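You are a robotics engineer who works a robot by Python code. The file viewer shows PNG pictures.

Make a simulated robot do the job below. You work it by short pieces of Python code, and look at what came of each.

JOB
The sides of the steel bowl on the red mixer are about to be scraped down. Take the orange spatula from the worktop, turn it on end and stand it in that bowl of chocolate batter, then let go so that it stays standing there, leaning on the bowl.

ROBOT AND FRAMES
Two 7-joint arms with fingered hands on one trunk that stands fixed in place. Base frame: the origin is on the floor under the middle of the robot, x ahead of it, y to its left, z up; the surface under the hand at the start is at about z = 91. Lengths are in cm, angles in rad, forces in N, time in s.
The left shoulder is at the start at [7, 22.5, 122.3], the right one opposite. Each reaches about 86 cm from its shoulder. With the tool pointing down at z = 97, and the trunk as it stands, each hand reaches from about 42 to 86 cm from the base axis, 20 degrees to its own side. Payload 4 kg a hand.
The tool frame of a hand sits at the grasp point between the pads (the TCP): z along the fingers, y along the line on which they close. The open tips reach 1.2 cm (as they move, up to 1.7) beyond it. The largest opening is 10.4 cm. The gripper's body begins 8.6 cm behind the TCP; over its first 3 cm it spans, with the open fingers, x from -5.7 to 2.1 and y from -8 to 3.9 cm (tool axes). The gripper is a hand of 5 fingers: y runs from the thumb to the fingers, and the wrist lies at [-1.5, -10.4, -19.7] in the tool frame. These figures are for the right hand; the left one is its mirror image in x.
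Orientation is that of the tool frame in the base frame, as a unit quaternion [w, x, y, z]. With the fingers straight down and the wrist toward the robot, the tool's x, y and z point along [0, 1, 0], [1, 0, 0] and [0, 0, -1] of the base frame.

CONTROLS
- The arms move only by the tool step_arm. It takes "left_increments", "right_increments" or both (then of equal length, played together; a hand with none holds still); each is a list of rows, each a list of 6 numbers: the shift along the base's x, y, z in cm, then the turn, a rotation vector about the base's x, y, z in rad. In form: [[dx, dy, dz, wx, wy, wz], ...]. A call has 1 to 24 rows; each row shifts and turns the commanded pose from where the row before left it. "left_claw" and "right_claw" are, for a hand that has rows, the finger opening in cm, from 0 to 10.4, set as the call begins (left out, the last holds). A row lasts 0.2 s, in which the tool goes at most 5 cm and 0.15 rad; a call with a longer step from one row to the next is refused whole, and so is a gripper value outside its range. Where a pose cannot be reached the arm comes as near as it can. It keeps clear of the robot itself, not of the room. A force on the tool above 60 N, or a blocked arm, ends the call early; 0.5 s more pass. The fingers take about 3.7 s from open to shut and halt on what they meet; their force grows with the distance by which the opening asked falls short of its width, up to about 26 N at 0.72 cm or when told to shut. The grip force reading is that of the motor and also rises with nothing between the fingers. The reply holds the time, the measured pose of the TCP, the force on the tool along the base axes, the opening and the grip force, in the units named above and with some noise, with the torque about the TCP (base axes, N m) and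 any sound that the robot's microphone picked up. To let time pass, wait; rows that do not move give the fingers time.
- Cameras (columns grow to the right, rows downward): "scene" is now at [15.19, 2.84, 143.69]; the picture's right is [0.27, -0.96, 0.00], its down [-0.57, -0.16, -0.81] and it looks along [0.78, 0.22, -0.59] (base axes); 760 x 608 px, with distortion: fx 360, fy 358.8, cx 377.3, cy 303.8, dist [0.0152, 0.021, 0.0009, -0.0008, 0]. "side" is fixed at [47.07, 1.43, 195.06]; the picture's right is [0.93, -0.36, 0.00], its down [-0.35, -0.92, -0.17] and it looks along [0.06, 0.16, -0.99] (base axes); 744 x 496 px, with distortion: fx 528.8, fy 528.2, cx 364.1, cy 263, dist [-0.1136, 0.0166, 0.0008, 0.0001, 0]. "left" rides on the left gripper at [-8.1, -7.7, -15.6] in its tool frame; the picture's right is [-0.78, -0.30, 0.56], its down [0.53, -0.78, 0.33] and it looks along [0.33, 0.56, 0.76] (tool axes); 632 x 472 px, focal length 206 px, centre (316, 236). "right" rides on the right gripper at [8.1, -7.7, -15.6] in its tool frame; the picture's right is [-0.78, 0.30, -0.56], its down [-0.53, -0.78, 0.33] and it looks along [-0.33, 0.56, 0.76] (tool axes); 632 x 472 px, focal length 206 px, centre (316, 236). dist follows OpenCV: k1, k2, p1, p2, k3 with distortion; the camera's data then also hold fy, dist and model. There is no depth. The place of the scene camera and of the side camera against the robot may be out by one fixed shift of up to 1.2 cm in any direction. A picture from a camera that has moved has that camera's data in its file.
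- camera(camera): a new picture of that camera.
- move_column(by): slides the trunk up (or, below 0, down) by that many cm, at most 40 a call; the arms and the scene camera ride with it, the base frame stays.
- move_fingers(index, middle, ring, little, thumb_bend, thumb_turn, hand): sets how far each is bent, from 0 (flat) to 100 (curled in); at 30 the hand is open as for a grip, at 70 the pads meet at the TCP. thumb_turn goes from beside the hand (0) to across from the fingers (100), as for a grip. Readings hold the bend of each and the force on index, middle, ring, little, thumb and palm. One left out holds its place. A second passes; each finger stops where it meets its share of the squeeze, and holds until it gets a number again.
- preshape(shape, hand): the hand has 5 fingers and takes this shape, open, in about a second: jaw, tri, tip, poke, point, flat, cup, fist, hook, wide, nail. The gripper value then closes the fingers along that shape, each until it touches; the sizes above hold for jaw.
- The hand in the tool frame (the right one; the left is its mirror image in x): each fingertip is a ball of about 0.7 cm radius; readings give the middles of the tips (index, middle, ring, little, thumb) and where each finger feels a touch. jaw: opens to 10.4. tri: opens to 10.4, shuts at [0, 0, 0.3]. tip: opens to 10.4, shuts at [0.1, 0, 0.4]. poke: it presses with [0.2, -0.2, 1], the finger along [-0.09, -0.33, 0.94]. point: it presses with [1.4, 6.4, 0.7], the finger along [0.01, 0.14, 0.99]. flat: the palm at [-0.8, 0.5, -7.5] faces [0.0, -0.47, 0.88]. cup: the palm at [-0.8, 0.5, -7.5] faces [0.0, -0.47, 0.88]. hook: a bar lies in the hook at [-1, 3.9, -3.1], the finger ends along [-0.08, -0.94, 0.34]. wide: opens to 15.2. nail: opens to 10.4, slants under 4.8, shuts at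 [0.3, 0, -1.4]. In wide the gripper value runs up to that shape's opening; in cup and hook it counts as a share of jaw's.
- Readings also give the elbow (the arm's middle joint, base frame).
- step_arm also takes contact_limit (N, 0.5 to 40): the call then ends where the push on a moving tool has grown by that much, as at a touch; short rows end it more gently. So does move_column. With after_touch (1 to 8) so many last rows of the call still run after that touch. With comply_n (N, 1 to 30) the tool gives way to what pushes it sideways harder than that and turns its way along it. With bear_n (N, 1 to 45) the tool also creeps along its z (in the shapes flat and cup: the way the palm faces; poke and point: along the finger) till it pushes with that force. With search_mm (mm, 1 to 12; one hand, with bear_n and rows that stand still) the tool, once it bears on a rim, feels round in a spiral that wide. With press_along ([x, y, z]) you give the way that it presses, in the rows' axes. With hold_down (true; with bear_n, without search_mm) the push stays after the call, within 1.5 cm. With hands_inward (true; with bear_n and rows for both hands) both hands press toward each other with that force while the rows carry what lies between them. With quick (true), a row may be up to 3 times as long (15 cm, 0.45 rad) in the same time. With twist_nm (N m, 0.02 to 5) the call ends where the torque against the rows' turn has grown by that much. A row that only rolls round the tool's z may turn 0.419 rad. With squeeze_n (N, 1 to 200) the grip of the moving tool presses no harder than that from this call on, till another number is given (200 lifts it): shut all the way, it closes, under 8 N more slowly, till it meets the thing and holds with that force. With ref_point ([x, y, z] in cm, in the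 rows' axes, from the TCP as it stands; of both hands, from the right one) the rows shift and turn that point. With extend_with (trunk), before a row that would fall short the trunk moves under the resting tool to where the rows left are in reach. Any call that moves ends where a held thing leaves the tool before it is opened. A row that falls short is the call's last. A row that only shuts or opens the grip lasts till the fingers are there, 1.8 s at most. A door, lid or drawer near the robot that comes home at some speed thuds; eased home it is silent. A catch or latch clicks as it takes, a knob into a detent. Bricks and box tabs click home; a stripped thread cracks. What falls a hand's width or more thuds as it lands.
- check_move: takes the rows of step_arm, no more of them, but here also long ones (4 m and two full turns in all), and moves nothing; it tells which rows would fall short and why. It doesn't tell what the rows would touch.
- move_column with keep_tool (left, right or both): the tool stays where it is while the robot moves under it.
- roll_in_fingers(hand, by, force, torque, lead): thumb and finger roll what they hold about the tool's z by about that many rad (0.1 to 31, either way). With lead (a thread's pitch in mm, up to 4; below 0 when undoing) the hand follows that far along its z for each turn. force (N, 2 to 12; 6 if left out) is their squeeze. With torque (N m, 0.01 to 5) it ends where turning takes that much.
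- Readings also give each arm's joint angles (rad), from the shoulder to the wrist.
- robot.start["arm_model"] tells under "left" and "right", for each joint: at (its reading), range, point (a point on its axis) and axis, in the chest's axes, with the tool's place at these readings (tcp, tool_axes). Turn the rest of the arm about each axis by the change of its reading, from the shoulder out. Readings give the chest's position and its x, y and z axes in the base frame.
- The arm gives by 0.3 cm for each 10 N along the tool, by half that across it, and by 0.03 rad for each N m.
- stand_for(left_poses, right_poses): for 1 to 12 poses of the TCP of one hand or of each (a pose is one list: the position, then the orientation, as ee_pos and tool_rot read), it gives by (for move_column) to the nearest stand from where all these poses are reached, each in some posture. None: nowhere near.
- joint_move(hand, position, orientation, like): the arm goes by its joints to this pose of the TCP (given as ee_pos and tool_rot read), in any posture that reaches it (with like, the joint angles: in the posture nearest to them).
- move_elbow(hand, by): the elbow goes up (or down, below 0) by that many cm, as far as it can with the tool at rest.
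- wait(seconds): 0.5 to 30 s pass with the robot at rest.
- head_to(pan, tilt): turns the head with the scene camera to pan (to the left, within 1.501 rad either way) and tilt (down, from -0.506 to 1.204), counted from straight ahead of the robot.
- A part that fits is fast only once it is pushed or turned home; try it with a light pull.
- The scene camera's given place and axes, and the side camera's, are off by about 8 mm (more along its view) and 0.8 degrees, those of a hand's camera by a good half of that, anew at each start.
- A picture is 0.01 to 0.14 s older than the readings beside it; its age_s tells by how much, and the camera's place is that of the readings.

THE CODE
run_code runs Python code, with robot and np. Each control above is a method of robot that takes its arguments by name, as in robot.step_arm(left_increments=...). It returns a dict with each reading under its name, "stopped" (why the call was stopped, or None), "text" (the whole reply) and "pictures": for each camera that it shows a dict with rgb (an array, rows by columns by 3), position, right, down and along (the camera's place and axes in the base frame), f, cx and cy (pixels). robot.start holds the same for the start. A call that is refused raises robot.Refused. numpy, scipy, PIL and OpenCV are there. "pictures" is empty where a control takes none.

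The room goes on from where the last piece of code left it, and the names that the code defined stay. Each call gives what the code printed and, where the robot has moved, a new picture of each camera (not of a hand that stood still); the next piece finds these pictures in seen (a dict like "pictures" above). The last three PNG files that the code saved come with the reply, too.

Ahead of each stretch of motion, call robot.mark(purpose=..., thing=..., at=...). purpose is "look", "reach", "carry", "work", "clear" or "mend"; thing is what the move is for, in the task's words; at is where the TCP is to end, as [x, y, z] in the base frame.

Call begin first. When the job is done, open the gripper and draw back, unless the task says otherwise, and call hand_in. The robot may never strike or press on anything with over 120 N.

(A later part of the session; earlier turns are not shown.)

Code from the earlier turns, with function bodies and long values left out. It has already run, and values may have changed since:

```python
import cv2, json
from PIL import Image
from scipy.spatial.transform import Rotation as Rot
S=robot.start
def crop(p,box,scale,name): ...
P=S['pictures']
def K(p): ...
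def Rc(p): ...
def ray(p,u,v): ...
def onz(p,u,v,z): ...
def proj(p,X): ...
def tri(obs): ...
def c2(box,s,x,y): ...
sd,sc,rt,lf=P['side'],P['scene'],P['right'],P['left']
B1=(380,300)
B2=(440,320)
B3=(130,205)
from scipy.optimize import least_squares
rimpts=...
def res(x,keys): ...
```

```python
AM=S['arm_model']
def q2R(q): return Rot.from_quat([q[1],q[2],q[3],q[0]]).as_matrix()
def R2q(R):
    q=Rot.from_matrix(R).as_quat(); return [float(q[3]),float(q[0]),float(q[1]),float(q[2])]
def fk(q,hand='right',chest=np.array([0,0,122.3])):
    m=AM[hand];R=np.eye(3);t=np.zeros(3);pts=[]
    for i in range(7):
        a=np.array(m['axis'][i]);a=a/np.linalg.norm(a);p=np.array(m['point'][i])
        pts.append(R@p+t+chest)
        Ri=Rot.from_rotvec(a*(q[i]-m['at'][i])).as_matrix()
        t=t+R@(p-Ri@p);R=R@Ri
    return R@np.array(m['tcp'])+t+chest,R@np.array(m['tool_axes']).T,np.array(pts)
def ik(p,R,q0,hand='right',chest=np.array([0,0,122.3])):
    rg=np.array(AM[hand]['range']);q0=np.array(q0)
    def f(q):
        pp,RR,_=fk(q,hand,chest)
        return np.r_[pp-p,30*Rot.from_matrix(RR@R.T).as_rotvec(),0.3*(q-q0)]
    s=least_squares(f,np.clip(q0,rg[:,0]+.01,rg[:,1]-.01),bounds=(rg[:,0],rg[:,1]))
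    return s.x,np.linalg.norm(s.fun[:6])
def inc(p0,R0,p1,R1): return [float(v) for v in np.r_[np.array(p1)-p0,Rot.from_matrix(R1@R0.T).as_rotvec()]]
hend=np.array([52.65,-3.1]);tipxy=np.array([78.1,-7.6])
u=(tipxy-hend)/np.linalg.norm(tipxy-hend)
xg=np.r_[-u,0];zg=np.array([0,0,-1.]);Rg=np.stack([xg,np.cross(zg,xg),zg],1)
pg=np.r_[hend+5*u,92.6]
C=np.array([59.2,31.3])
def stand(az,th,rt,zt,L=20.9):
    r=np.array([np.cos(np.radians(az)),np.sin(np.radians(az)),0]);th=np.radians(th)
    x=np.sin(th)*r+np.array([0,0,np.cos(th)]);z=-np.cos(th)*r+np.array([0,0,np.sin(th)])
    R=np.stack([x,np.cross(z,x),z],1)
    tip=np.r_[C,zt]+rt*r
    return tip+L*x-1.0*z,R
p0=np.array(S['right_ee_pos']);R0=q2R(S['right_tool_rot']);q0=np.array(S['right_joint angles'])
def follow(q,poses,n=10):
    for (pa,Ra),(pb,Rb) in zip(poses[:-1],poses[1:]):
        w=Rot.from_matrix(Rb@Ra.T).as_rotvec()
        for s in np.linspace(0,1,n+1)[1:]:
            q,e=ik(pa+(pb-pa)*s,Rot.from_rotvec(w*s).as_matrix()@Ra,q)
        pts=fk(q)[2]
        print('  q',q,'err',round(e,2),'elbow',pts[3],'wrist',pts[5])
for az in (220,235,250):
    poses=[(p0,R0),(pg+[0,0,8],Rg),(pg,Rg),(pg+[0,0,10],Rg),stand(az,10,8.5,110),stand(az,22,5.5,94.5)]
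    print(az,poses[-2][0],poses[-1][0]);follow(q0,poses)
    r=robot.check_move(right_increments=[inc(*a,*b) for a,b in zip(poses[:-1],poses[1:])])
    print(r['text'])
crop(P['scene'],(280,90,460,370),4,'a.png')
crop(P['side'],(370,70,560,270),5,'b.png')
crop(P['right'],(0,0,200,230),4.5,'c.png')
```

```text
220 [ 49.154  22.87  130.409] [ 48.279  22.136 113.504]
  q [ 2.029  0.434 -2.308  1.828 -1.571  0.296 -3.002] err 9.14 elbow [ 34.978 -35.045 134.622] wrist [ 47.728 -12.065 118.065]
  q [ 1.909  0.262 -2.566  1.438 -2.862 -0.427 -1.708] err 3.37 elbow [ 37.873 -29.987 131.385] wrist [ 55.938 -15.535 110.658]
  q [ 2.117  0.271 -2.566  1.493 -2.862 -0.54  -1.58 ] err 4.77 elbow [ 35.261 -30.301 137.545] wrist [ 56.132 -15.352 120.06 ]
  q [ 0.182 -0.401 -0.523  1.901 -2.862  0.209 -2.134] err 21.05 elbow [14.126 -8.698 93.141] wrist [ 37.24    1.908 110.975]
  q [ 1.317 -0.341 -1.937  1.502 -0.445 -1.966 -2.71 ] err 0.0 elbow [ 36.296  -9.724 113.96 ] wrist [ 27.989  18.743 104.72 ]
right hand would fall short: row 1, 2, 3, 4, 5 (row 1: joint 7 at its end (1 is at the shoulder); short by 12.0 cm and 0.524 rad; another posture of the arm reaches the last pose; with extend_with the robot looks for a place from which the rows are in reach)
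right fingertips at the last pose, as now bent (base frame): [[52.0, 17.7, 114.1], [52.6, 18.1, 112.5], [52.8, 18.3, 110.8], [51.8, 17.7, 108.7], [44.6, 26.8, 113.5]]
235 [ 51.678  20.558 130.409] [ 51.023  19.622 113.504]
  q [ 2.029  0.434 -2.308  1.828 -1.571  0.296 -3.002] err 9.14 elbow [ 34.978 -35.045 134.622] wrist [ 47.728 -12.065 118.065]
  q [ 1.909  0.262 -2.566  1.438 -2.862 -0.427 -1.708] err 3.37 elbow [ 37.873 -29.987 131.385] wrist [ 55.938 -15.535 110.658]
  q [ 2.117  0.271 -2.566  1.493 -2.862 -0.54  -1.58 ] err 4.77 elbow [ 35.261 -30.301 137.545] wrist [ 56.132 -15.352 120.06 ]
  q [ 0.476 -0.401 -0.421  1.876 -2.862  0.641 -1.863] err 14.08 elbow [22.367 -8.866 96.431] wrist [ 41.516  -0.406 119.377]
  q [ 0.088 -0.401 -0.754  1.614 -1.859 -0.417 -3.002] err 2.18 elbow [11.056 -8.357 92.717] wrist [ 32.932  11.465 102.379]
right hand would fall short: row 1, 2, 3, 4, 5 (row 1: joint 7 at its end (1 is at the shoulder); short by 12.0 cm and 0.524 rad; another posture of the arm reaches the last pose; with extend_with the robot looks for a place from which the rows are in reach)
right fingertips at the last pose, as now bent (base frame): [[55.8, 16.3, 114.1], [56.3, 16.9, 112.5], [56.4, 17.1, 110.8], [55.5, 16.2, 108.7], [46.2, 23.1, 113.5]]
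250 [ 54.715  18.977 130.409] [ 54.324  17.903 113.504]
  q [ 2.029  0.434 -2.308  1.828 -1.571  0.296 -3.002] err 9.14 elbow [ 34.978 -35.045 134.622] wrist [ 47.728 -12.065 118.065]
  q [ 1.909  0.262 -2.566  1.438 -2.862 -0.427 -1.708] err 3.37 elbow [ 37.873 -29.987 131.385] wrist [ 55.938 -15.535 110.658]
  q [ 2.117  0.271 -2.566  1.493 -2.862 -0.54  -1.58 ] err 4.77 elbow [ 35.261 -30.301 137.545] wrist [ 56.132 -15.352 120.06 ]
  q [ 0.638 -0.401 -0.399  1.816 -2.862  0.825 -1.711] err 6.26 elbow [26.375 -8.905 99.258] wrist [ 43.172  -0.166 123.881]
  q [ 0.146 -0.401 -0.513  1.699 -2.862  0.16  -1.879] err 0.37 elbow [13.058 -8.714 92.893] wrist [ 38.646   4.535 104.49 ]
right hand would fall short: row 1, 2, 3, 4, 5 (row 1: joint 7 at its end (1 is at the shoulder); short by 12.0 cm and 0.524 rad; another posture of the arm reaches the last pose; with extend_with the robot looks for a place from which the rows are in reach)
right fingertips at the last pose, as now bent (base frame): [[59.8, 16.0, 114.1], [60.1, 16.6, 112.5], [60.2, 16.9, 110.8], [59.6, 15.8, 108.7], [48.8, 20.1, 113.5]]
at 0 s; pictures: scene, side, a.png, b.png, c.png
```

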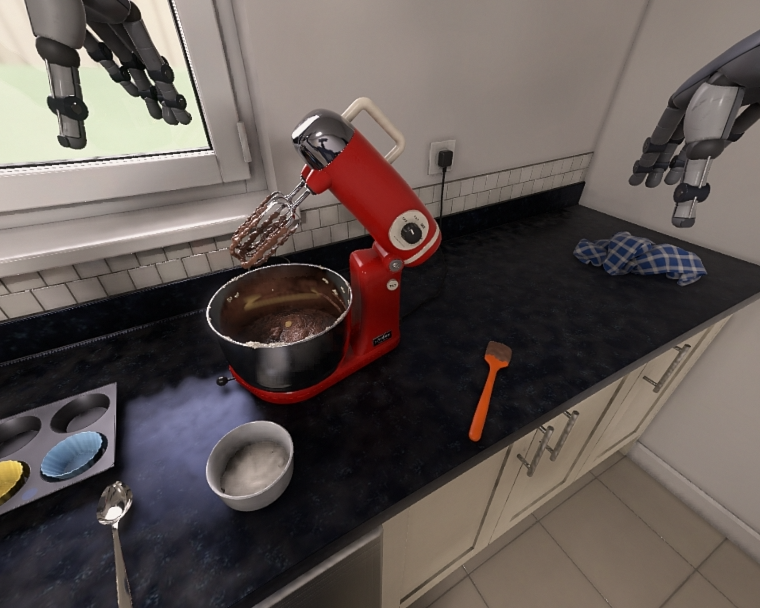

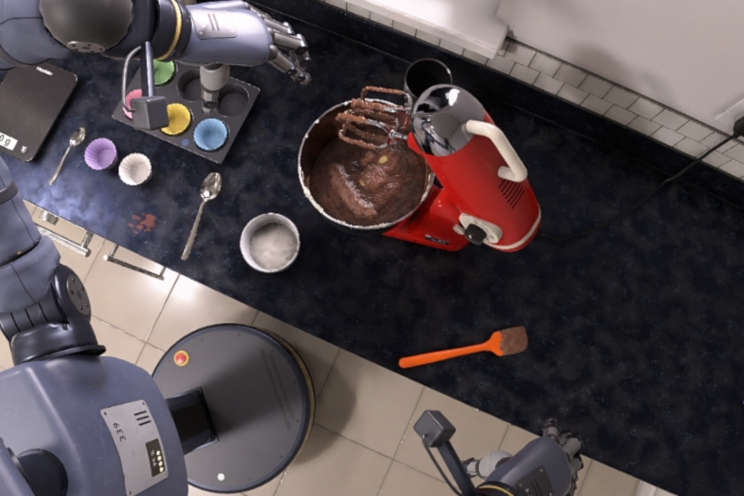

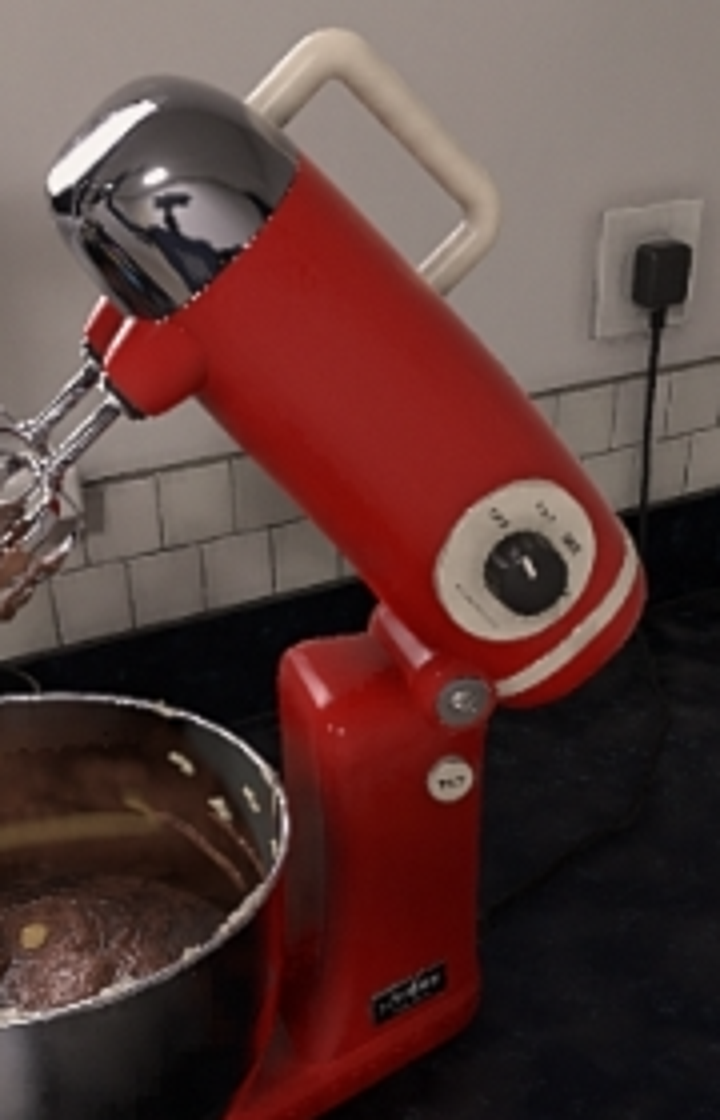

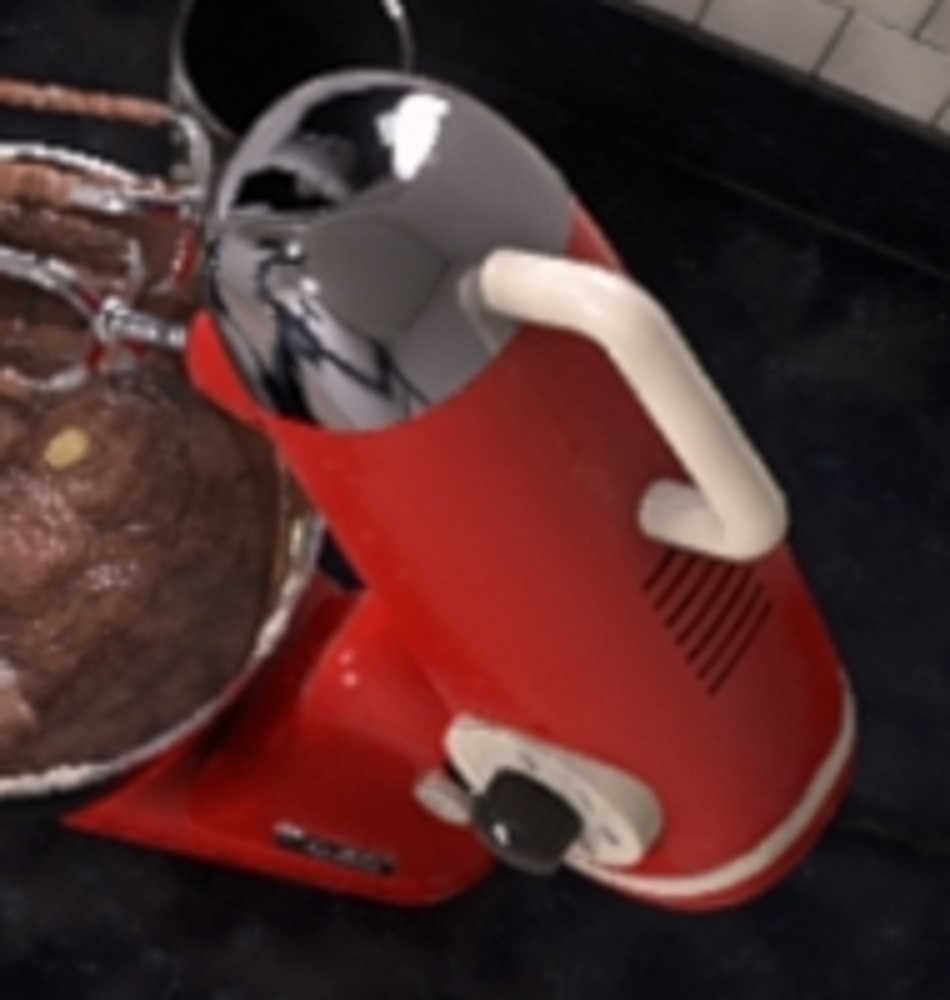

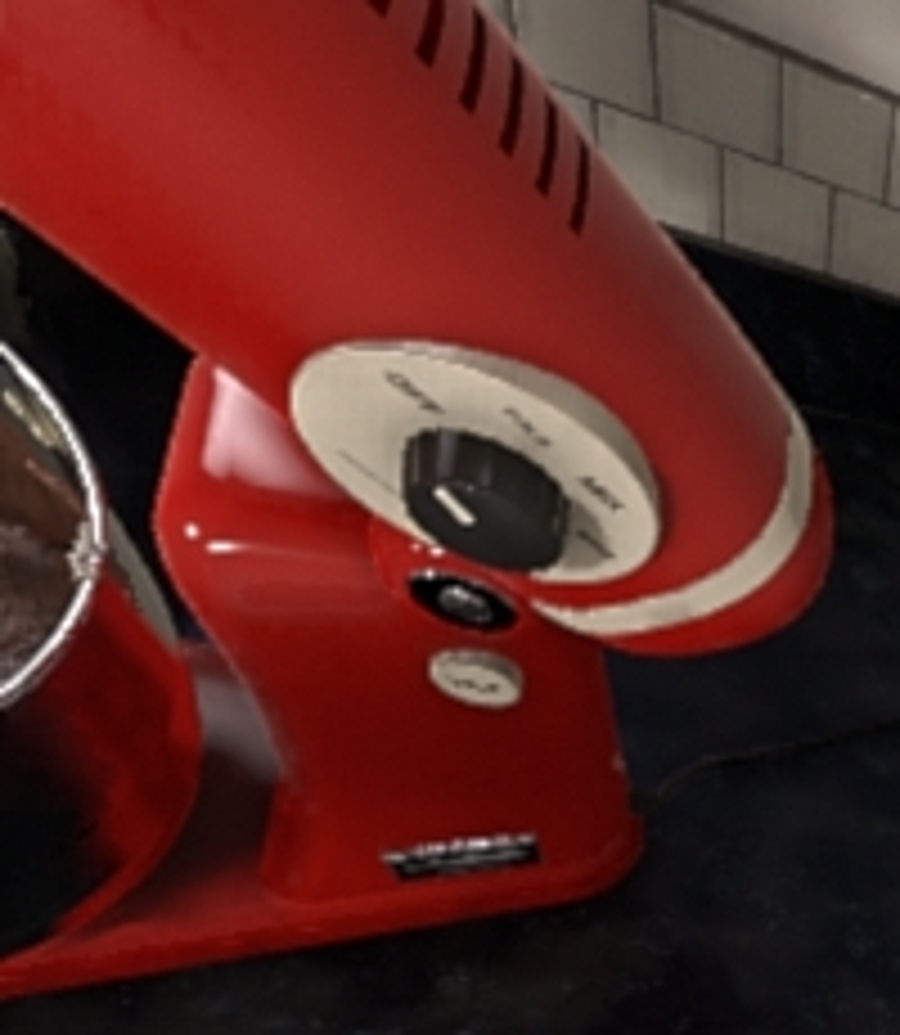

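```python
rg=np.array(AM['right']['range'])
rng=np.random.default_rng(0)
def sols(p,R,n=40,chest=np.array([0,0,122.3]),hand='right'):
    out=[]
    for i in range(n):
        q=rng.uniform(rg[:,0],rg[:,1]);q,e=ik(p,R,q,hand,chest);q,e=ik(p,R,q,hand,chest)
        if e<0.05: out.append(q)
    out.sort(key=lambda q:(np.sign(q[5]),fk(q,hand,chest)[2][3][2]))
    return out
for nm,ps in [('grasp',(pg,Rg)),('above235',stand(235,10,8.5,110)),('stand235',stand(235,22,5.5,94.5))]:
    print(nm)
    for q in sols(*ps): print('  ',q,'elbow',fk(q)[2][3],'margin',round(min((q-rg[:,0]).min(),(rg[:,1]-q).min()),2))
print('dial',tri([(sc,*c2((280,90),4,528,570)),(sd,*c2((370,70),5,503,835)),(rt,*c2((0,0),4.5,455,508))]))
print('tilt btn',tri([(sc,*c2((280,90),4,450,780)),(sd,*c2((370,70),5,440,800)),(rt,*c2((0,0),4.5,475,685))]))
print('handle top',tri([(sc,*c2((280,90),4,335,50)),(sd,*c2((370,70),5,625,310))]))
print('nose',tri([(sc,*c2((280,90),4,170,195)),(sd,*c2((370,70),5,385,255)),(lf,347,125)]))
print('label',tri([(sc,*c2((280,90),4,410,995)),(sd,*c2((370,70),5,335,850)),(rt,*c2((0,0),4.5,462,858))]))
```

```text
grasp
   [ 0.717 -0.024 -0.221  1.383  0.734 -1.748 -0.932] elbow [ 30.129 -21.27   98.746] margin 0.26
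   [ 0.727 -0.401  0.271  1.383  0.164 -1.924 -1.306] elbow [ 28.751 -10.115 100.745] margin 0.0
   [ 0.823  0.226 -0.58   1.383  1.081 -1.52  -0.755] elbow [ 31.88  -28.83  101.509] margin 0.49
   [ 0.839  0.249 -0.619  1.383  1.114 -1.494 -0.741] elbow [ 32.082 -29.514 101.976] margin 0.51
   [ 0.855  0.27  -0.656  1.383  1.145 -1.469 -0.729] elbow [ 32.272 -30.131 102.438] margin 0.54
   [ 1.211  0.493 -1.307  1.384  1.615 -1.054 -0.646] elbow [ 35.219 -36.425 112.233] margin 0.89
   [ 1.361  0.512 -1.549  1.384  1.79  -0.914 -0.668] elbow [ 36.08  -36.932 116.158] margin 0.91
   [ 0.698 -0.216  0.024  1.384 -2.684  1.863  2.035] elbow [ 29.235 -15.488  98.899] margin 0.14
   [ 0.761  0.111 -0.403  1.383 -2.221  1.637  2.312] elbow [ 30.983 -25.393  99.767] margin 0.37
   [ 0.71  -0.331  0.174  1.384 -2.862  1.908  1.915] elbow [ 28.886 -12.119  99.842] margin 0.0
   [ 1.273  0.505 -1.408  1.383 -1.455  0.996  2.49 ] elbow [ 35.591 -36.746 113.86 ] margin 0.51
   [ 1.745  0.406 -2.186  1.383 -0.686  0.587  2.18 ] elbow [ 37.675 -34.03  126.523] margin 0.38
   [ 1.928  0.224 -2.566  1.384  0.049  0.501  1.686] elbow [ 37.938 -28.778 132.053] margin 0.0
   [ 1.928  0.224 -2.566  1.384  0.049  0.501  1.686] elbow [ 37.938 -28.778 132.053] margin 0.0
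above235
   [ 0.746 -0.401 -0.88   1.843 -0.654 -1.195  2.276] elbow [ 28.115  -8.198 101.307] margin 0.0
   [ 0.746 -0.401 -0.88   1.843 -0.654 -1.195  2.276] elbow [ 28.115  -8.198 101.307] margin 0.0
   [ 0.746 -0.401 -0.88   1.843 -0.654 -1.195  2.276] elbow [ 28.115  -8.198 101.307] margin 0.0
   [ 0.746 -0.401 -0.88   1.843 -0.654 -1.195  2.276] elbow [ 28.115  -8.198 101.307] margin 0.0
   [ 0.746 -0.401 -0.88   1.843 -0.654 -1.195  2.276] elbow [ 28.115  -8.198 101.307] margin 0.0
   [ 0.746 -0.401 -0.88   1.843 -0.654 -1.195  2.276] elbow [ 28.115  -8.198 101.307] margin 0.0
   [ 0.746 -0.401 -0.88   1.843 -0.654 -1.195  2.276] elbow [ 28.115  -8.198 101.307] margin 0.0
   [ 0.746 -0.401 -0.88   1.843 -0.654 -1.195  2.276] elbow [ 28.115  -8.198 101.307] margin 0.0
   [ 0.746 -0.401 -0.88   1.843 -0.654 -1.195  2.276] elbow [ 28.115  -8.198 101.307] margin 0.0
   [ 1.429 -0.066 -1.362  1.843 -0.217 -1.543  3.002] elbow [ 39.505 -18.394 118.087] margin 0.0
   [ 1.429 -0.066 -1.362  1.843 -0.217 -1.543  3.002] elbow [ 39.505 -18.394 118.087] margin 0.0
   [ 1.71  -0.037 -1.581  1.843 -0.009 -1.577 -2.984] elbow [ 39.559 -19.277 126.871] margin 0.02
   [ 2.078 -0.094 -1.866  1.843  0.264 -1.526 -2.594] elbow [ 35.822 -17.494 137.659] margin 0.31
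   [ 2.397 -0.233 -2.099  1.844  0.484 -1.392 -2.253] elbow [ 29.213 -13.209 144.933] margin 0.17
   [ 2.626 -0.384 -2.249  1.844  0.621 -1.243 -2.005] elbow [ 22.855  -8.69  147.797] margin 0.02
   [ 0.745 -0.401 -0.879  1.844  2.488  1.196 -0.866] elbow [ 28.107  -8.198 101.299] margin 0.0
   [ 0.745 -0.401 -0.879  1.844  2.488  1.196 -0.866] elbow [ 28.107  -8.198 101.299] margin 0.0
   [ 0.898 -0.294 -0.975  1.844  2.57   1.305 -0.702] elbow [ 32.005 -11.378 103.804] margin 0.11
   [ 1.073 -0.192 -1.096  1.844  2.678  1.409 -0.516] elbow [ 35.578 -14.456 107.82 ] margin 0.18
   [ 1.343 -0.087 -1.296  1.844  2.862  1.52  -0.231] elbow [ 38.96  -17.738 115.445] margin 0.0
   [ 1.343 -0.087 -1.296  1.844  2.862  1.52  -0.231] elbow [ 38.96  -17.738 115.445] margin 0.0
   [ 1.343 -0.087 -1.296  1.844  2.862  1.52  -0.231] elbow [ 38.96  -17.738 115.445] margin 0.0
   [ 2.099 -0.101 -1.882  1.844 -2.862  1.52   0.57 ] elbow [ 35.477 -17.295 138.227] margin 0.0
   [ 2.099 -0.101 -1.882  1.844 -2.862  1.52   0.57 ] elbow [ 35.477 -17.295 138.227] margin 0.0
   [ 2.163 -0.123 -1.93   1.844 -2.816  1.499  0.639] elbow [ 34.343 -16.599 139.887] margin 0.05
   [ 2.285 -0.174 -2.019  1.844 -2.732  1.449  0.768] elbow [ 31.873 -15.009 142.722] margin 0.13
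   [ 2.391 -0.23  -2.095  1.844 -2.661  1.396  0.882] elbow [ 29.36  -13.316 144.832] margin 0.17
   [ 2.587 -0.356 -2.224  1.844 -2.542  1.272  1.094] elbow [ 24.001  -9.531 147.498] margin 0.05
   [ 2.649 -0.401 -2.262  1.844 -2.509  1.227  1.161] elbow [ 22.178  -8.199 147.938] margin 0.0
stand235
   [ 0.29  -0.242 -0.949  1.685 -1.373 -0.702  3.   ] elbow [ 17.136 -13.01   92.322] margin 0.0
   [ 0.296 -0.238 -0.954  1.685 -1.368 -0.709  3.002] elbow [ 17.318 -13.135  92.345] margin 0.0
   [ 0.296 -0.238 -0.954  1.685 -1.368 -0.709  3.002] elbow [ 17.325 -13.14   92.346] margin 0.0
   [ 0.296 -0.238 -0.955  1.685 -1.368 -0.71   3.002] elbow [ 17.339 -13.15   92.348] margin 0.0
   [ 0.129 -0.37  -0.807  1.685 -1.51  -0.493  2.951] elbow [12.255 -9.24  92.498] margin 0.03
   [ 0.095 -0.401 -0.777  1.685 -1.545 -0.445  2.947] elbow [11.232 -8.337 92.752] margin 0.0
   [ 0.845 -0.025 -1.46   1.685 -0.986 -1.286 -3.002] elbow [ 31.755 -19.689 100.61 ] margin 0.0
   [ 1.361 -0.094 -1.94   1.685 -0.547 -1.673 -2.605] elbow [ 38.786 -17.567 114.788] margin 0.31
   [ 1.43  -0.123 -2.004  1.685 -0.472 -1.712 -2.535] elbow [ 39.064 -16.66  116.921] margin 0.28
   [ 1.833 -0.401 -2.365  1.685  0.063 -1.817 -2.03 ] elbow [ 36.154  -8.325 128.657] margin 0.0
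   [ 0.179 -0.327 -0.851  1.686  1.679  0.56  -0.18 ] elbow [ 13.761 -10.499  92.27 ] margin 0.07
   [ 0.135 -0.364 -0.812  1.686  1.638  0.501 -0.19 ] elbow [12.428 -9.394 92.461] margin 0.04
   [ 0.094 -0.401 -0.777  1.686  1.597  0.445 -0.196] elbow [11.214 -8.326 92.755] margin 0.0
   [ 0.094 -0.401 -0.777  1.686  1.597  0.445 -0.196] elbow [11.214 -8.326 92.755] margin 0.0
   [ 0.094 -0.401 -0.777  1.686  1.597  0.445 -0.196] elbow [11.214 -8.326 92.755] margin 0.0
   [ 0.094 -0.401 -0.777  1.686  1.597  0.445 -0.196] elbow [11.214 -8.326 92.755] margin 0.0
   [ 0.094 -0.401 -0.777  1.686  1.597  0.445 -0.196] elbow [11.214 -8.326 92.755] margin 0.0
   [ 0.094 -0.401 -0.777  1.686  1.597  0.445 -0.196] elbow [11.214 -8.326 92.755] margin 0.0
   [ 0.094 -0.401 -0.777  1.686  1.597  0.445 -0.196] elbow [11.214 -8.326 92.755] margin 0.0
   [ 0.438 -0.152 -1.083  1.686  1.876  0.877 -0.079] elbow [ 21.537 -15.763  93.41 ] margin 0.25
   [ 0.884 -0.021 -1.496  1.686  2.184  1.321  0.164] elbow [ 32.547 -19.81  101.533] margin 0.38
dial (array([ 67.951,  11.757, 118.831]), [0.15, 0.11, 0.22])
tilt btn (array([ 69.664,  15.123, 107.05 ]), [0.19, 0.27, 0.35])
handle top (array([ 70.895,  20.294, 136.511]), [0.08, 0.08])
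nose (array([ 66.746,  24.687, 132.278]), [0.63, 0.72, 1.03])
label (array([68.122, 16.671, 94.855]), [0.12, 0.25, 0.18])
at 0 s; pictures: none, as the robot has not moved
```

```python
def segd(X,a,b):
    a=np.array(a,float);b=np.array(b,float);t=np.clip((X-a)@(b-a)/((b-a)@(b-a)),0,1)
    return np.linalg.norm(X-(a+t[:,None]*(b-a)),axis=1)
def clear(X):
    X=np.atleast_2d(X)
    rr=np.linalg.norm(X[:,:2]-C,axis=1)
    return dict(head=(segd(X,(75,15.5,117),(67,26.5,130))-6).min(),dial=(segd(X,(68,11.8,118.8),(70,13,118.8))-2).min(),
      beat=(segd(X,(56.4,35.2,117.4),(61.6,28.6,123.8))-2.8).min(),
      bowl=np.hypot(rr-11.8,np.maximum(X[:,2]-108.3,0)).min(),top=(X[:,2]-91).min(),
      lhand=min((segd(X,(40,34,136.5),(36,35.5,156))-3).min(),(segd(X,(52,35.5,137),(45,35.5,150))-3.5).min()))
handpts=np.array([[x,y,z] for x in(-5.8,2.4) for y,z in((-6.8,1),(7.4,1),(5,-8),(-8,-12))]+[[10,-7.7,-15.6]])
handshut=np.array([[x,y,z] for x in(-5.8,2.4) for y,z in((-2.5,1),(2.5,1),(5,-6),(-8,-12))]+[[10,-7.7,-15.6]])
spat=np.array([[x,0,1.] for x in np.arange(-13,5.1,2)]+[[x,y,1.] for x in(-20.9,-18,-15) for y in(-2.5,0,2.5)])
def fmt(d): return {k:round(float(v),1) for k,v in d.items()}
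qpre,e=ik(pg+[0,0,10],Rg,[1.5,0.5,-1.55,1.45,1.7,-1.0,-0.6]);print(qpre,e,fk(qpre)[2][3])
qpreA,e=ik(pg+[0,0,10],Rg,[1.6,0.5,-1.55,1.45,-1.4,1.0,2.5]);print(qpreA,e)
for qq in (qpre,qpreA):
  for s in np.linspace(0,1,11):
    p,R,pts=fk(q0+(qq-q0)*s);print(round(s,1),p,'z',R[:,2],fmt(clear(p+handpts@R.T)))
print('carry')
qa,e=ik(*stand(240,10,8.5,111),[1.0,-0.2,-1.1,1.8,2.6,1.3,-0.5]);print(qa,e)
for s in np.linspace(0,1,11):
    p,R,pts=fk(qpre+(qa-qpre)*s);print(round(s,1),p,'tip',p+R@[-20.9,0,1],fmt(clear(p+spat@R.T)))
# left hand alternative
pl0=np.array(S['left_ee_pos']);Rl0=q2R(S['left_tool_rot']);F=np.diag([-1,-1,1.])
poses=[(pl0,Rl0),(pg+[0,0,10],Rg@F),(pg,Rg@F),(pg+[0,0,15],Rg@F)]
print(robot.check_move(left_increments=[inc(*a,*b) for a,b in zip(poses[:-1],poses[1:])])['text'])
poses=[(p0,R0),(pg+[0,0,10],Rg@F),(pg,Rg@F),(pg+[0,0,15],Rg@F)]
print(robot.check_move(right_increments=[inc(*a,*b) for a,b in zip(poses[:-1],poses[1:])])['text'])
```

```text
[ 1.511  0.531 -1.477  1.434  1.845 -1.065 -0.575] 0.0007430081051208766 [ 36.4   -37.496 120.727]
[ 1.539  0.533 -1.521  1.434 -1.264  1.041  2.558] 0.0005146942121484348
0.0 [ 58.955 -15.59  130.138] z [-0.001  0.    -1.   ] {'head': 26.3, 'dial': 25.1, 'beat': 39.1, 'bowl': 39.2, 'top': 38.1, 'lhand': 37.8}
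0.1 [ 56.188  -5.772 128.926] z [-0.204  0.412 -0.888] {'head': 17.8, 'dial': 15.4, 'beat': 28.2, 'bowl': 29.4, 'top': 33.4, 'lhand': 36.6}
0.2 [ 52.827   1.821 132.087] z [-0.42   0.737 -0.531] {'head': 14.3, 'dial': 13.5, 'beat': 21.0, 'bowl': 24.6, 'top': 33.6, 'lhand': 27.4}
0.3 [ 51.957   5.782 138.186] z [-0.477  0.879 -0.001] {'head': 13.5, 'dial': 15.6, 'beat': 19.5, 'bowl': 24.1, 'top': 38.4, 'lhand': 22.5}
0.4 [ 55.327   5.96  143.965] z [-0.272  0.815  0.511] {'head': 14.3, 'dial': 19.1, 'beat': 19.6, 'bowl': 29.4, 'top': 42.3, 'lhand': 20.5}
0.5 [ 62.33    3.389 145.851] z [0.16  0.599 0.784] {'head': 14.9, 'dial': 18.8, 'beat': 22.3, 'bowl': 31.9, 'top': 45.2, 'lhand': 22.2}
0.6 [ 70.183  -0.229 141.72 ] z [0.647 0.33  0.687] {'head': 14.8, 'dial': 15.7, 'beat': 24.8, 'bowl': 31.3, 'top': 38.2, 'lhand': 27.6}
0.7 [ 75.242  -3.244 132.012] z [0.962 0.11  0.25 ] {'head': 10.5, 'dial': 12.0, 'beat': 26.0, 'bowl': 27.5, 'top': 29.7, 'lhand': 32.8}
0.8 [ 74.762  -4.701 119.634] z [ 0.942 -0.006 -0.337] {'head': 6.9, 'dial': 9.6, 'beat': 26.2, 'bowl': 22.5, 'top': 24.9, 'lhand': 36.5}
0.9 [ 68.221  -4.639 108.675] z [ 0.573 -0.023 -0.819] {'head': 8.5, 'dial': 9.9, 'beat': 26.7, 'bowl': 17.8, 'top': 15.2, 'lhand': 39.4}
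1.0 [ 57.573  -3.97  102.6  ] z [ 0. -0. -1.] {'head': 14.0, 'dial': 12.9, 'beat': 28.0, 'bowl': 15.9, 'top': 10.6, 'lhand': 39.8}
0.0 [ 58.955 -15.59  130.138] z [-0.001  0.    -1.   ] {'head': 26.3, 'dial': 25.1, 'beat': 39.1, 'bowl': 39.2, 'top': 38.1, 'lhand': 37.8}
0.1 [ 60.215 -12.369 127.952] z [-0.01   0.327 -0.945] {'head': 24.3, 'dial': 23.4, 'beat': 34.5, 'bowl': 34.1, 'top': 33.3, 'lhand': 39.0}
0.2 [ 61.74   -9.836 126.093] z [ 0.072  0.59  -0.804] {'head': 22.0, 'dial': 19.1, 'beat': 30.4, 'bowl': 31.2, 'top': 28.9, 'lhand': 37.3}
0.3 [ 63.37   -8.193 124.191] z [ 0.235  0.741 -0.629] {'head': 18.8, 'dial': 16.4, 'beat': 28.9, 'bowl': 28.7, 'top': 25.3, 'lhand': 36.9}
0.4 [ 64.813  -7.431 121.898] z [ 0.445  0.753 -0.484] {'head': 17.3, 'dial': 14.5, 'beat': 26.8, 'bowl': 26.5, 'top': 22.6, 'lhand': 35.5}
0.5 [ 65.71   -7.333 119.01 ] z [ 0.644  0.638 -0.422] {'head': 14.8, 'dial': 12.1, 'beat': 26.4, 'bowl': 24.7, 'top': 20.8, 'lhand': 36.4}
0.6 [ 65.741  -7.525 115.549] z [ 0.769  0.436 -0.467] {'head': 13.8, 'dial': 12.5, 'beat': 28.8, 'bowl': 21.1, 'top': 17.2, 'lhand': 40.1}
0.7 [ 64.742  -7.573 111.769] z [ 0.768  0.211 -0.605] {'head': 15.2, 'dial': 13.8, 'beat': 28.4, 'bowl': 18.6, 'top': 14.3, 'lhand': 39.6}
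0.8 [ 62.79   -7.104 108.085] z [ 0.619  0.031 -0.785] {'head': 14.2, 'dial': 13.2, 'beat': 27.0, 'bowl': 17.4, 'top': 12.4, 'lhand': 38.5}
0.9 [ 60.223  -5.901 104.929] z [ 0.342 -0.048 -0.938] {'head': 14.1, 'dial': 11.7, 'beat': 26.8, 'bowl': 17.3, 'top': 11.3, 'lhand': 39.5}
1.0 [ 57.574  -3.97  102.6  ] z [ 0. -0. -1.] {'head': 14.0, 'dial': 12.9, 'beat': 28.0, 'bowl': 15.9, 'top': 10.6, 'lhand': 39.8}
carry
[ 1.054 -0.155 -1.015  1.864  2.772  1.288 -0.581] 0.0014651475516299199
0.0 [ 57.573  -3.97  102.6  ] tip [ 78.154  -7.61  101.6  ] {'head': 19.0, 'dial': 21.9, 'beat': 36.8, 'bowl': 23.2, 'top': 10.6, 'lhand': 48.9}
0.1 [ 56.076   5.147 105.714] tip [ 76.761   2.296 104.358] {'head': 9.8, 'dial': 13.4, 'beat': 27.7, 'bowl': 14.2, 'top': 12.7, 'lhand': 40.0}
0.2 [ 54.041  12.693 110.259] tip [ 74.69   10.231 107.947] {'head': 2.4, 'dial': 7.1, 'beat': 19.2, 'bowl': 6.9, 'top': 15.6, 'lhand': 31.4}
0.3 [ 52.026  18.31  115.7  ] tip [ 72.45   16.061 111.751] {'head': -1.4, 'dial': 5.0, 'beat': 11.9, 'bowl': 5.6, 'top': 18.9, 'lhand': 23.1}
0.4 [ 50.504  21.923 121.375] tip [ 70.377  19.933 115.136] {'head': -1.5, 'dial': 5.9, 'beat': 6.4, 'bowl': 6.1, 'top': 22.0, 'lhand': 15.6}
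0.5 [ 49.762  23.712 126.594] tip [ 68.575  22.203 117.559] {'head': -1.8, 'dial': 7.4, 'beat': 3.1, 'bowl': 7.1, 'top': 24.4, 'lhand': 10.0}
0.6 [ 49.853  24.053 130.744] tip [ 66.918  23.335 118.659] {'head': -1.5, 'dial': 8.6, 'beat': 2.0, 'bowl': 8.5, 'top': 25.6, 'lhand': 7.8}
0.7 [ 50.593  23.422 133.386] tip [ 65.102  23.79  118.314] {'head': -0.2, 'dial': 8.8, 'beat': 2.0, 'bowl': 9.1, 'top': 25.6, 'lhand': 8.1}
0.8 [ 51.615  22.292 134.309] tip [ 62.732  23.935 116.659] {'head': 2.3, 'dial': 9.4, 'beat': 2.8, 'bowl': 8.8, 'top': 24.5, 'lhand': 8.9}
0.9 [ 52.452  21.053 133.559] tip [ 59.432  23.976 114.052] {'head': 5.3, 'dial': 11.1, 'beat': 4.7, 'bowl': 7.1, 'top': 22.4, 'lhand': 10.3}
1.0 [ 52.643  19.943 131.408] tip [ 54.95  23.94 111.  ] {'head': 8.6, 'dial': 13.3, 'beat': 7.2, 'bowl': 4.0, 'top': 20.0, 'lhand': 11.9}
left hand would fall short: row 1, 2, 3 (row 1: joint 1, 2 at its end (1 is at the shoulder); short by 12.5 cm and 0.419 rad; another posture of the arm reaches the last pose; with extend_with the robot looks for a place from which the rows are in reach)
left fingertips at the last pose, as now bent (base frame): [[56.0, -9.6, 107.3], [57.7, -10.0, 107.2], [59.3, -10.4, 107.6], [60.9, -10.4, 109.5], [58.6, 1.8, 107.4]]
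every row is in reach
right fingertips at the last pose, as now bent (base frame): [[57.1, -9.8, 107.2], [55.4, -9.6, 107.1], [53.7, -9.3, 107.5], [52.3, -8.8, 109.4], [58.6, 1.8, 107.3]]
at 0 s; pictures: scene, side
```

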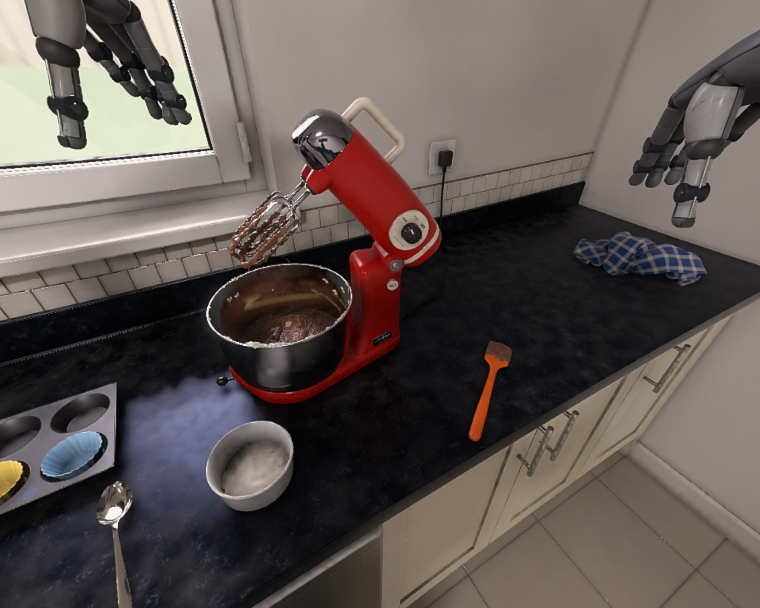

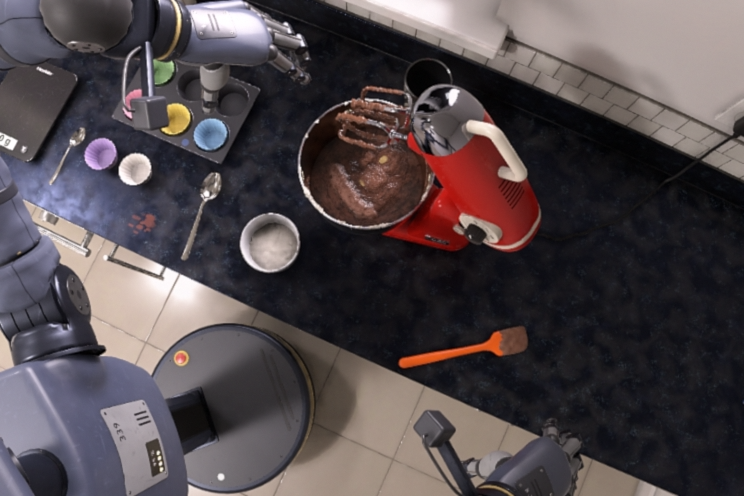

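```python
def FF(ps): return ps[0],ps[1]@F
for az in (180,200,220,240):
    poses=[(p0,R0),(pg+[0,0,10],Rg@F),(pg,Rg@F),(pg+[0,0,10],Rg@F),FF(stand(az,10,8.5,111)),FF(stand(az,22,5.5,94.5))]
    print(az,poses[-2][0],poses[-1][0],'turn',np.degrees(np.linalg.norm(inc(*poses[3],*poses[4])[3:])),inc(*poses[3],*poses[4])[3:],'cam',poses[-1][0]+poses[-1][1]@[8.1,-7.7,-15.6]);follow(q0,poses)
    print(robot.check_move(right_increments=[inc(*a,*b) for a,b in zip(poses[:-1],poses[1:])])['text'].split('\n')[0])
print('white bowl',tri([(sd,270,242),(sc,250,459),(lf,468,327)]),onz(sd,240,242,96),onz(sd,300,242,96))
print('edge',[onz(sd,*x,91) for x in [(30,203),(200,283),(400,375),(600,462)]])
```

```text
180 [ 46.086  31.3   131.409] [ 44.944  31.3   113.504] turn 173.55944418176315 [2.3152670009490475, -0.20311427608151922, -1.942739686573273] cam [ 33.514  23.6   100.149]
  q [ 1.718 -0.077 -1.86   0.957 -1.54   2.007 -0.445] err 0.0 elbow [ 39.457 -18.052 126.555] wrist [ 57.917   6.567 122.328]
  q [ 1.549 -0.112 -1.937  0.889 -1.614  1.869 -0.423] err 0.0 elbow [ 39.535 -16.958 120.892] wrist [ 57.918   6.568 112.328]
  q [ 1.718 -0.077 -1.86   0.957 -1.54   2.007 -0.445] err 0.0 elbow [ 39.456 -18.05  126.555] wrist [ 57.918   6.568 122.328]
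  q [ 1.902 -0.365 -1.447  1.542 -2.862  1.274  3.002] err 3.72 elbow [ 35.373  -8.865 132.323] wrist [ 26.32   20.833 133.266]
  q [ 1.814 -0.401 -1.703  1.614 -2.862  1.297  3.002] err 14.5 elbow [ 35.77   -7.791 129.176] wrist [ 25.675  20.802 122.442]
right hand would fall short: row 4, 5 (row 4: the arm would meet the robot's body; short by 2.9 cm and 0.175 rad; no clear posture reaches the last pose from here; it does with the tool turned by [-0.105, 0.0, 0.244] rad about the base axes; with extend_with the robot looks for a place from which the rows are in reach)
200 [ 46.877  26.815 131.409] [ 45.803  26.424 113.504] turn 160.82968934310864 [2.1724841578997633, 0.18954730268234032, -1.7673924716250415] cam [ 37.696  15.279 100.149]
  q [ 1.718 -0.077 -1.86   0.957 -1.54   2.007 -0.445] err 0.0 elbow [ 39.457 -18.052 126.555] wrist [ 57.917   6.567 122.328]
  q [ 1.549 -0.112 -1.937  0.889 -1.614  1.869 -0.423] err 0.0 elbow [ 39.535 -16.958 120.892] wrist [ 57.918   6.568 112.328]
  q [ 1.718 -0.077 -1.86   0.957 -1.54   2.007 -0.445] err 0.0 elbow [ 39.456 -18.05  126.555] wrist [ 57.918   6.568 122.328]
  q [ 0.986 -0.315 -0.838  1.84  -2.862  0.938  1.87 ] err 2.48 elbow [ 33.491 -10.882 106.354] wrist [ 33.895   8.663 130.492]
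  q [ 0.246 -0.283 -0.901  1.775 -2.822  0.282  1.077] err 0.0 elbow [ 15.807 -11.803  92.308] wrist [ 31.666  10.163 107.5  ]
every row is in reach
220 [ 49.154  22.87  131.409] [ 48.279  22.136 113.504] turn 148.4581090271411 [1.9923744189869241, 0.5333474702209925, -1.5683413999402707] cam [ 44.473   8.891 100.149]
  q [ 1.718 -0.077 -1.86   0.957 -1.54   2.007 -0.445] err 0.0 elbow [ 39.457 -18.052 126.555] wrist [ 57.917   6.567 122.328]
  q [ 1.549 -0.112 -1.937  0.889 -1.614  1.869 -0.423] err 0.0 elbow [ 39.535 -16.958 120.892] wrist [ 57.918   6.568 112.328]
  q [ 1.718 -0.077 -1.86   0.957 -1.54   2.007 -0.445] err 0.0 elbow [ 39.456 -18.05  126.555] wrist [ 57.918   6.568 122.328]
  q [ 1.918  0.241 -1.719  1.819 -0.681 -0.329  0.89 ] err 0.01 elbow [ 37.648 -28.469 133.106] wrist [ 40.8     2.215 129.452]
  q [ 1.394  0.219 -1.837  1.749 -1.455 -0.602  0.981] err 0.0 elbow [ 39.001 -27.802 116.041] wrist [ 40.554   2.021 107.5  ]
every row is in reach
240 [ 52.643  19.943 131.409] [ 52.072  18.954 113.504] turn 136.7151393233318 [1.782463733670558, 0.8306606355367834, -1.3514581278734763] cam [ 53.025   5.205 100.149]
  q [ 1.718 -0.077 -1.86   0.957 -1.54   2.007 -0.445] err 0.0 elbow [ 39.457 -18.052 126.555] wrist [ 57.917   6.567 122.328]
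  q [ 1.549 -0.112 -1.937  0.889 -1.614  1.869 -0.423] err 0.0 elbow [ 39.535 -16.958 120.892] wrist [ 57.918   6.568 112.328]
  q [ 1.718 -0.077 -1.86   0.957 -1.54   2.007 -0.445] err 0.0 elbow [ 39.456 -18.05  126.555] wrist [ 57.918   6.568 122.328]
  q [ 1.443  0.245 -1.169  1.493 -0.505  0.536  0.365] err 0.0 elbow [ 39.273 -28.717 118.956] wrist [ 51.846  -2.326 129.454]
  q [ 0.877  0.179 -1.01   1.421 -0.54   0.752 -0.244] err 0.0 elbow [ 32.852 -26.709 102.169] wrist [ 51.686  -2.591 107.5  ]
every row is in reach
white bowl (array([37.633, 26.728, 97.253]), [0.71, 0.68, 0.96]) [32.343 29.832 96.   ] [43.186 25.655 96.   ]
edge [array([-8.677, 56.102, 91.   ]), array([21.311, 26.22 , 91.   ]), array([52.122, -4.816, 91.   ]), array([ 82.311, -34.892,  91.   ])]
at 0 s; pictures: scene, side
```

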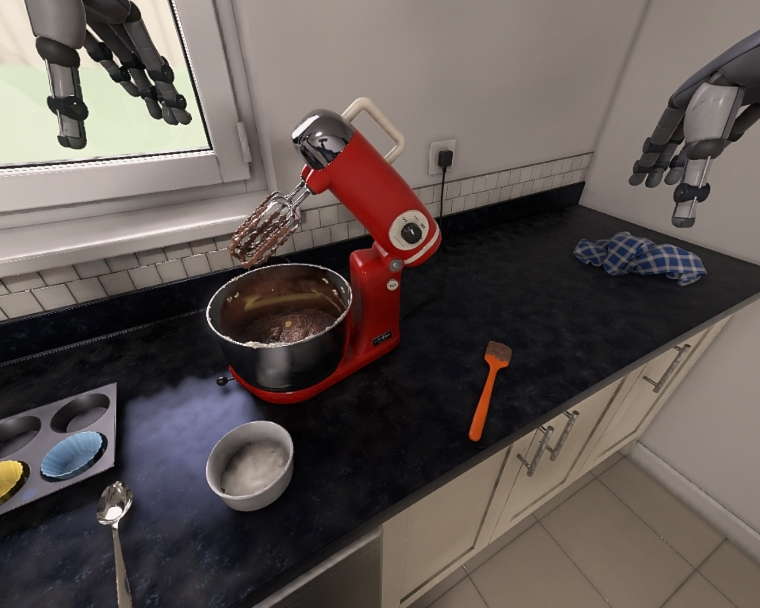

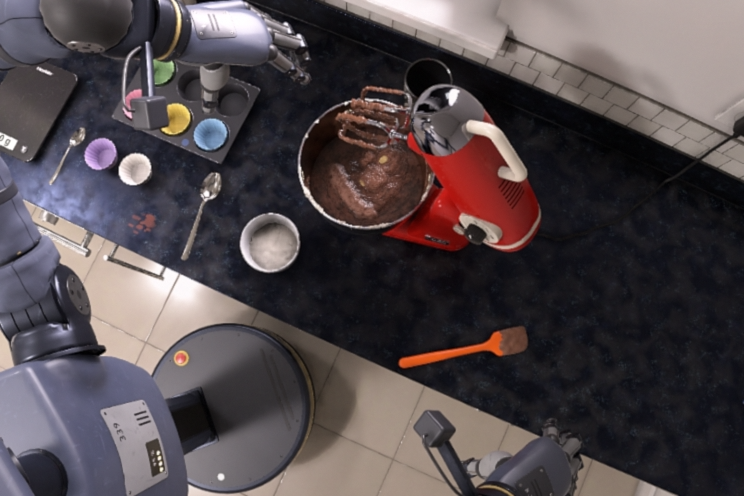

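```python
# visual hull of the mixer head from hand-drawn outlines
outl={'scene':[c2((280,90),4,*q) for q in [(45,185),(80,120),(150,75),(240,95),(320,28),(360,40),(500,200),(450,295),(560,440),(640,560),(645,620),(560,700),(490,715),(440,720),(370,630),(370,595),(200,395),(140,420),(85,340),(100,290)]],
'side':[c2((370,70),5,*q) for q in [(205,230),(270,110),(380,70),(480,110),(570,190),(660,300),(790,500),(850,690),(850,770),(780,880),(700,910),(600,890),(540,872),(470,820),(430,690),(270,440),(185,370)]],
'right':[c2((0,0),4.5,*q) for q in [(-600,-300),(-600,-900),(0,-700),(480,0),(620,180),(800,410),(833,520),(790,620),(680,655),(570,640),(410,610),(330,470),(200,350),(0,205)]]}
from matplotlib.path import Path as MP
```

```text
Traceback (most recent call last):
  File "code8", line 6, in <module>
    from matplotlib.path import Path as MP
ModuleNotFoundError: No module named 'matplotlib'
at 0 s; pictures: none, as the robot has not moved
```

```python
g=np.stack(np.meshgrid(np.arange(55,90,.6),np.arange(0,40,.6),np.arange(105,142,.6),indexing='ij'),-1).reshape(-1,3)
ok=np.ones(len(g),bool)
for k,o in outl.items():
    m=np.zeros((1400,1400),np.uint8);cv2.fillPoly(m,[np.round(np.array(o)+300).astype(np.int32)],1);m=cv2.dilate(m,np.ones((5,5),np.uint8))
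    uv=np.clip(np.round(proj(P[k],g)+300),0,1399).astype(int);ok&=m[uv[:,1],uv[:,0]]>0
H=g[ok];print(len(H),H.min(0),H.max(0))
from scipy.spatial import cKDTree
HT=cKDTree(H)
for z in range(108,140,4):
    h=H[abs(H[:,2]-z)<1]
    if len(h): print(z,'min y',h[h[:,1].argmin()],'min x',h[h[:,0].argmin()])
RG=Rg@F
for d in (5,6.5):
  for h in (0,4,8,12,16):
    p=np.r_[hend+d*u,92.6+h]
    print(d,h,'cam',round(HT.query(p+RG@[8.6,-8.5,-16.7])[0]-2.5,1),'wrist',round(HT.query(p+RG@[-1.5,-10.4,-19.7])[0]-5,1),'between',round(HT.query(p+RG@[5,-11,-18])[0]-1,1))
for nm,uv,z in [('Lcam',(150,113),153),('Lcable',(125,70),153),('Lcable',(124,105),153),('Lcam out',(135,130),154),('Lcam out',(167,127),154)]:
    print(nm,Rl0.T@(onz(sd,*uv,z)-pl0))
crop(sd,(0,0,320,150),3.5,'a.png');crop(sd,(390,390,600,496),5,'b.png')
```

```text
19975 [ 63.4   7.8 105. ] [ 86.8  33.  134.4]
108 min y [ 79.    9.6 108.6] min x [ 71.8  15.6 108.6]
112 min y [ 74.8   7.8 112.8] min x [ 68.8  12.6 112.8]
116 min y [ 72.4   7.8 117. ] min x [ 67.6  12.  117. ]
120 min y [ 70.    8.4 120. ] min x [ 66.4  12.  120.6]
124 min y [ 67.    9.6 123.6] min x [ 65.2  18.  124.8]
128 min y [ 64.6  11.4 127.2] min x [ 64.6  11.4 127.2]
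132 min y [ 64.   13.2 132. ] min x [ 63.4  14.4 132.6]
5 0 cam 6.0 wrist 7.0 between 6.7
5 4 cam 4.9 wrist 6.0 between 5.6
5 8 cam 4.0 wrist 4.8 between 4.6
5 12 cam 3.6 wrist 3.8 between 3.6
5 16 cam 4.3 wrist 3.3 between 3.6
6.5 0 cam 5.5 wrist 5.9 between 5.9
6.5 4 cam 4.3 wrist 4.9 between 4.8
6.5 8 cam 3.4 wrist 3.8 between 3.8
6.5 12 cam 3.4 wrist 2.6 between 3.0
6.5 16 cam 4.5 wrist 2.4 between 3.6
Lcam [ -6.629  -9.005 -16.38 ]
Lcable [ -1.605 -10.058 -16.38 ]
Lcable [ -4.951 -11.015 -16.38 ]
Lcam out [ -8.26  -10.415 -17.38 ]
Lcam out [ -9.073  -7.728 -17.38 ]
at 0 s; pictures: a.png, b.png
```

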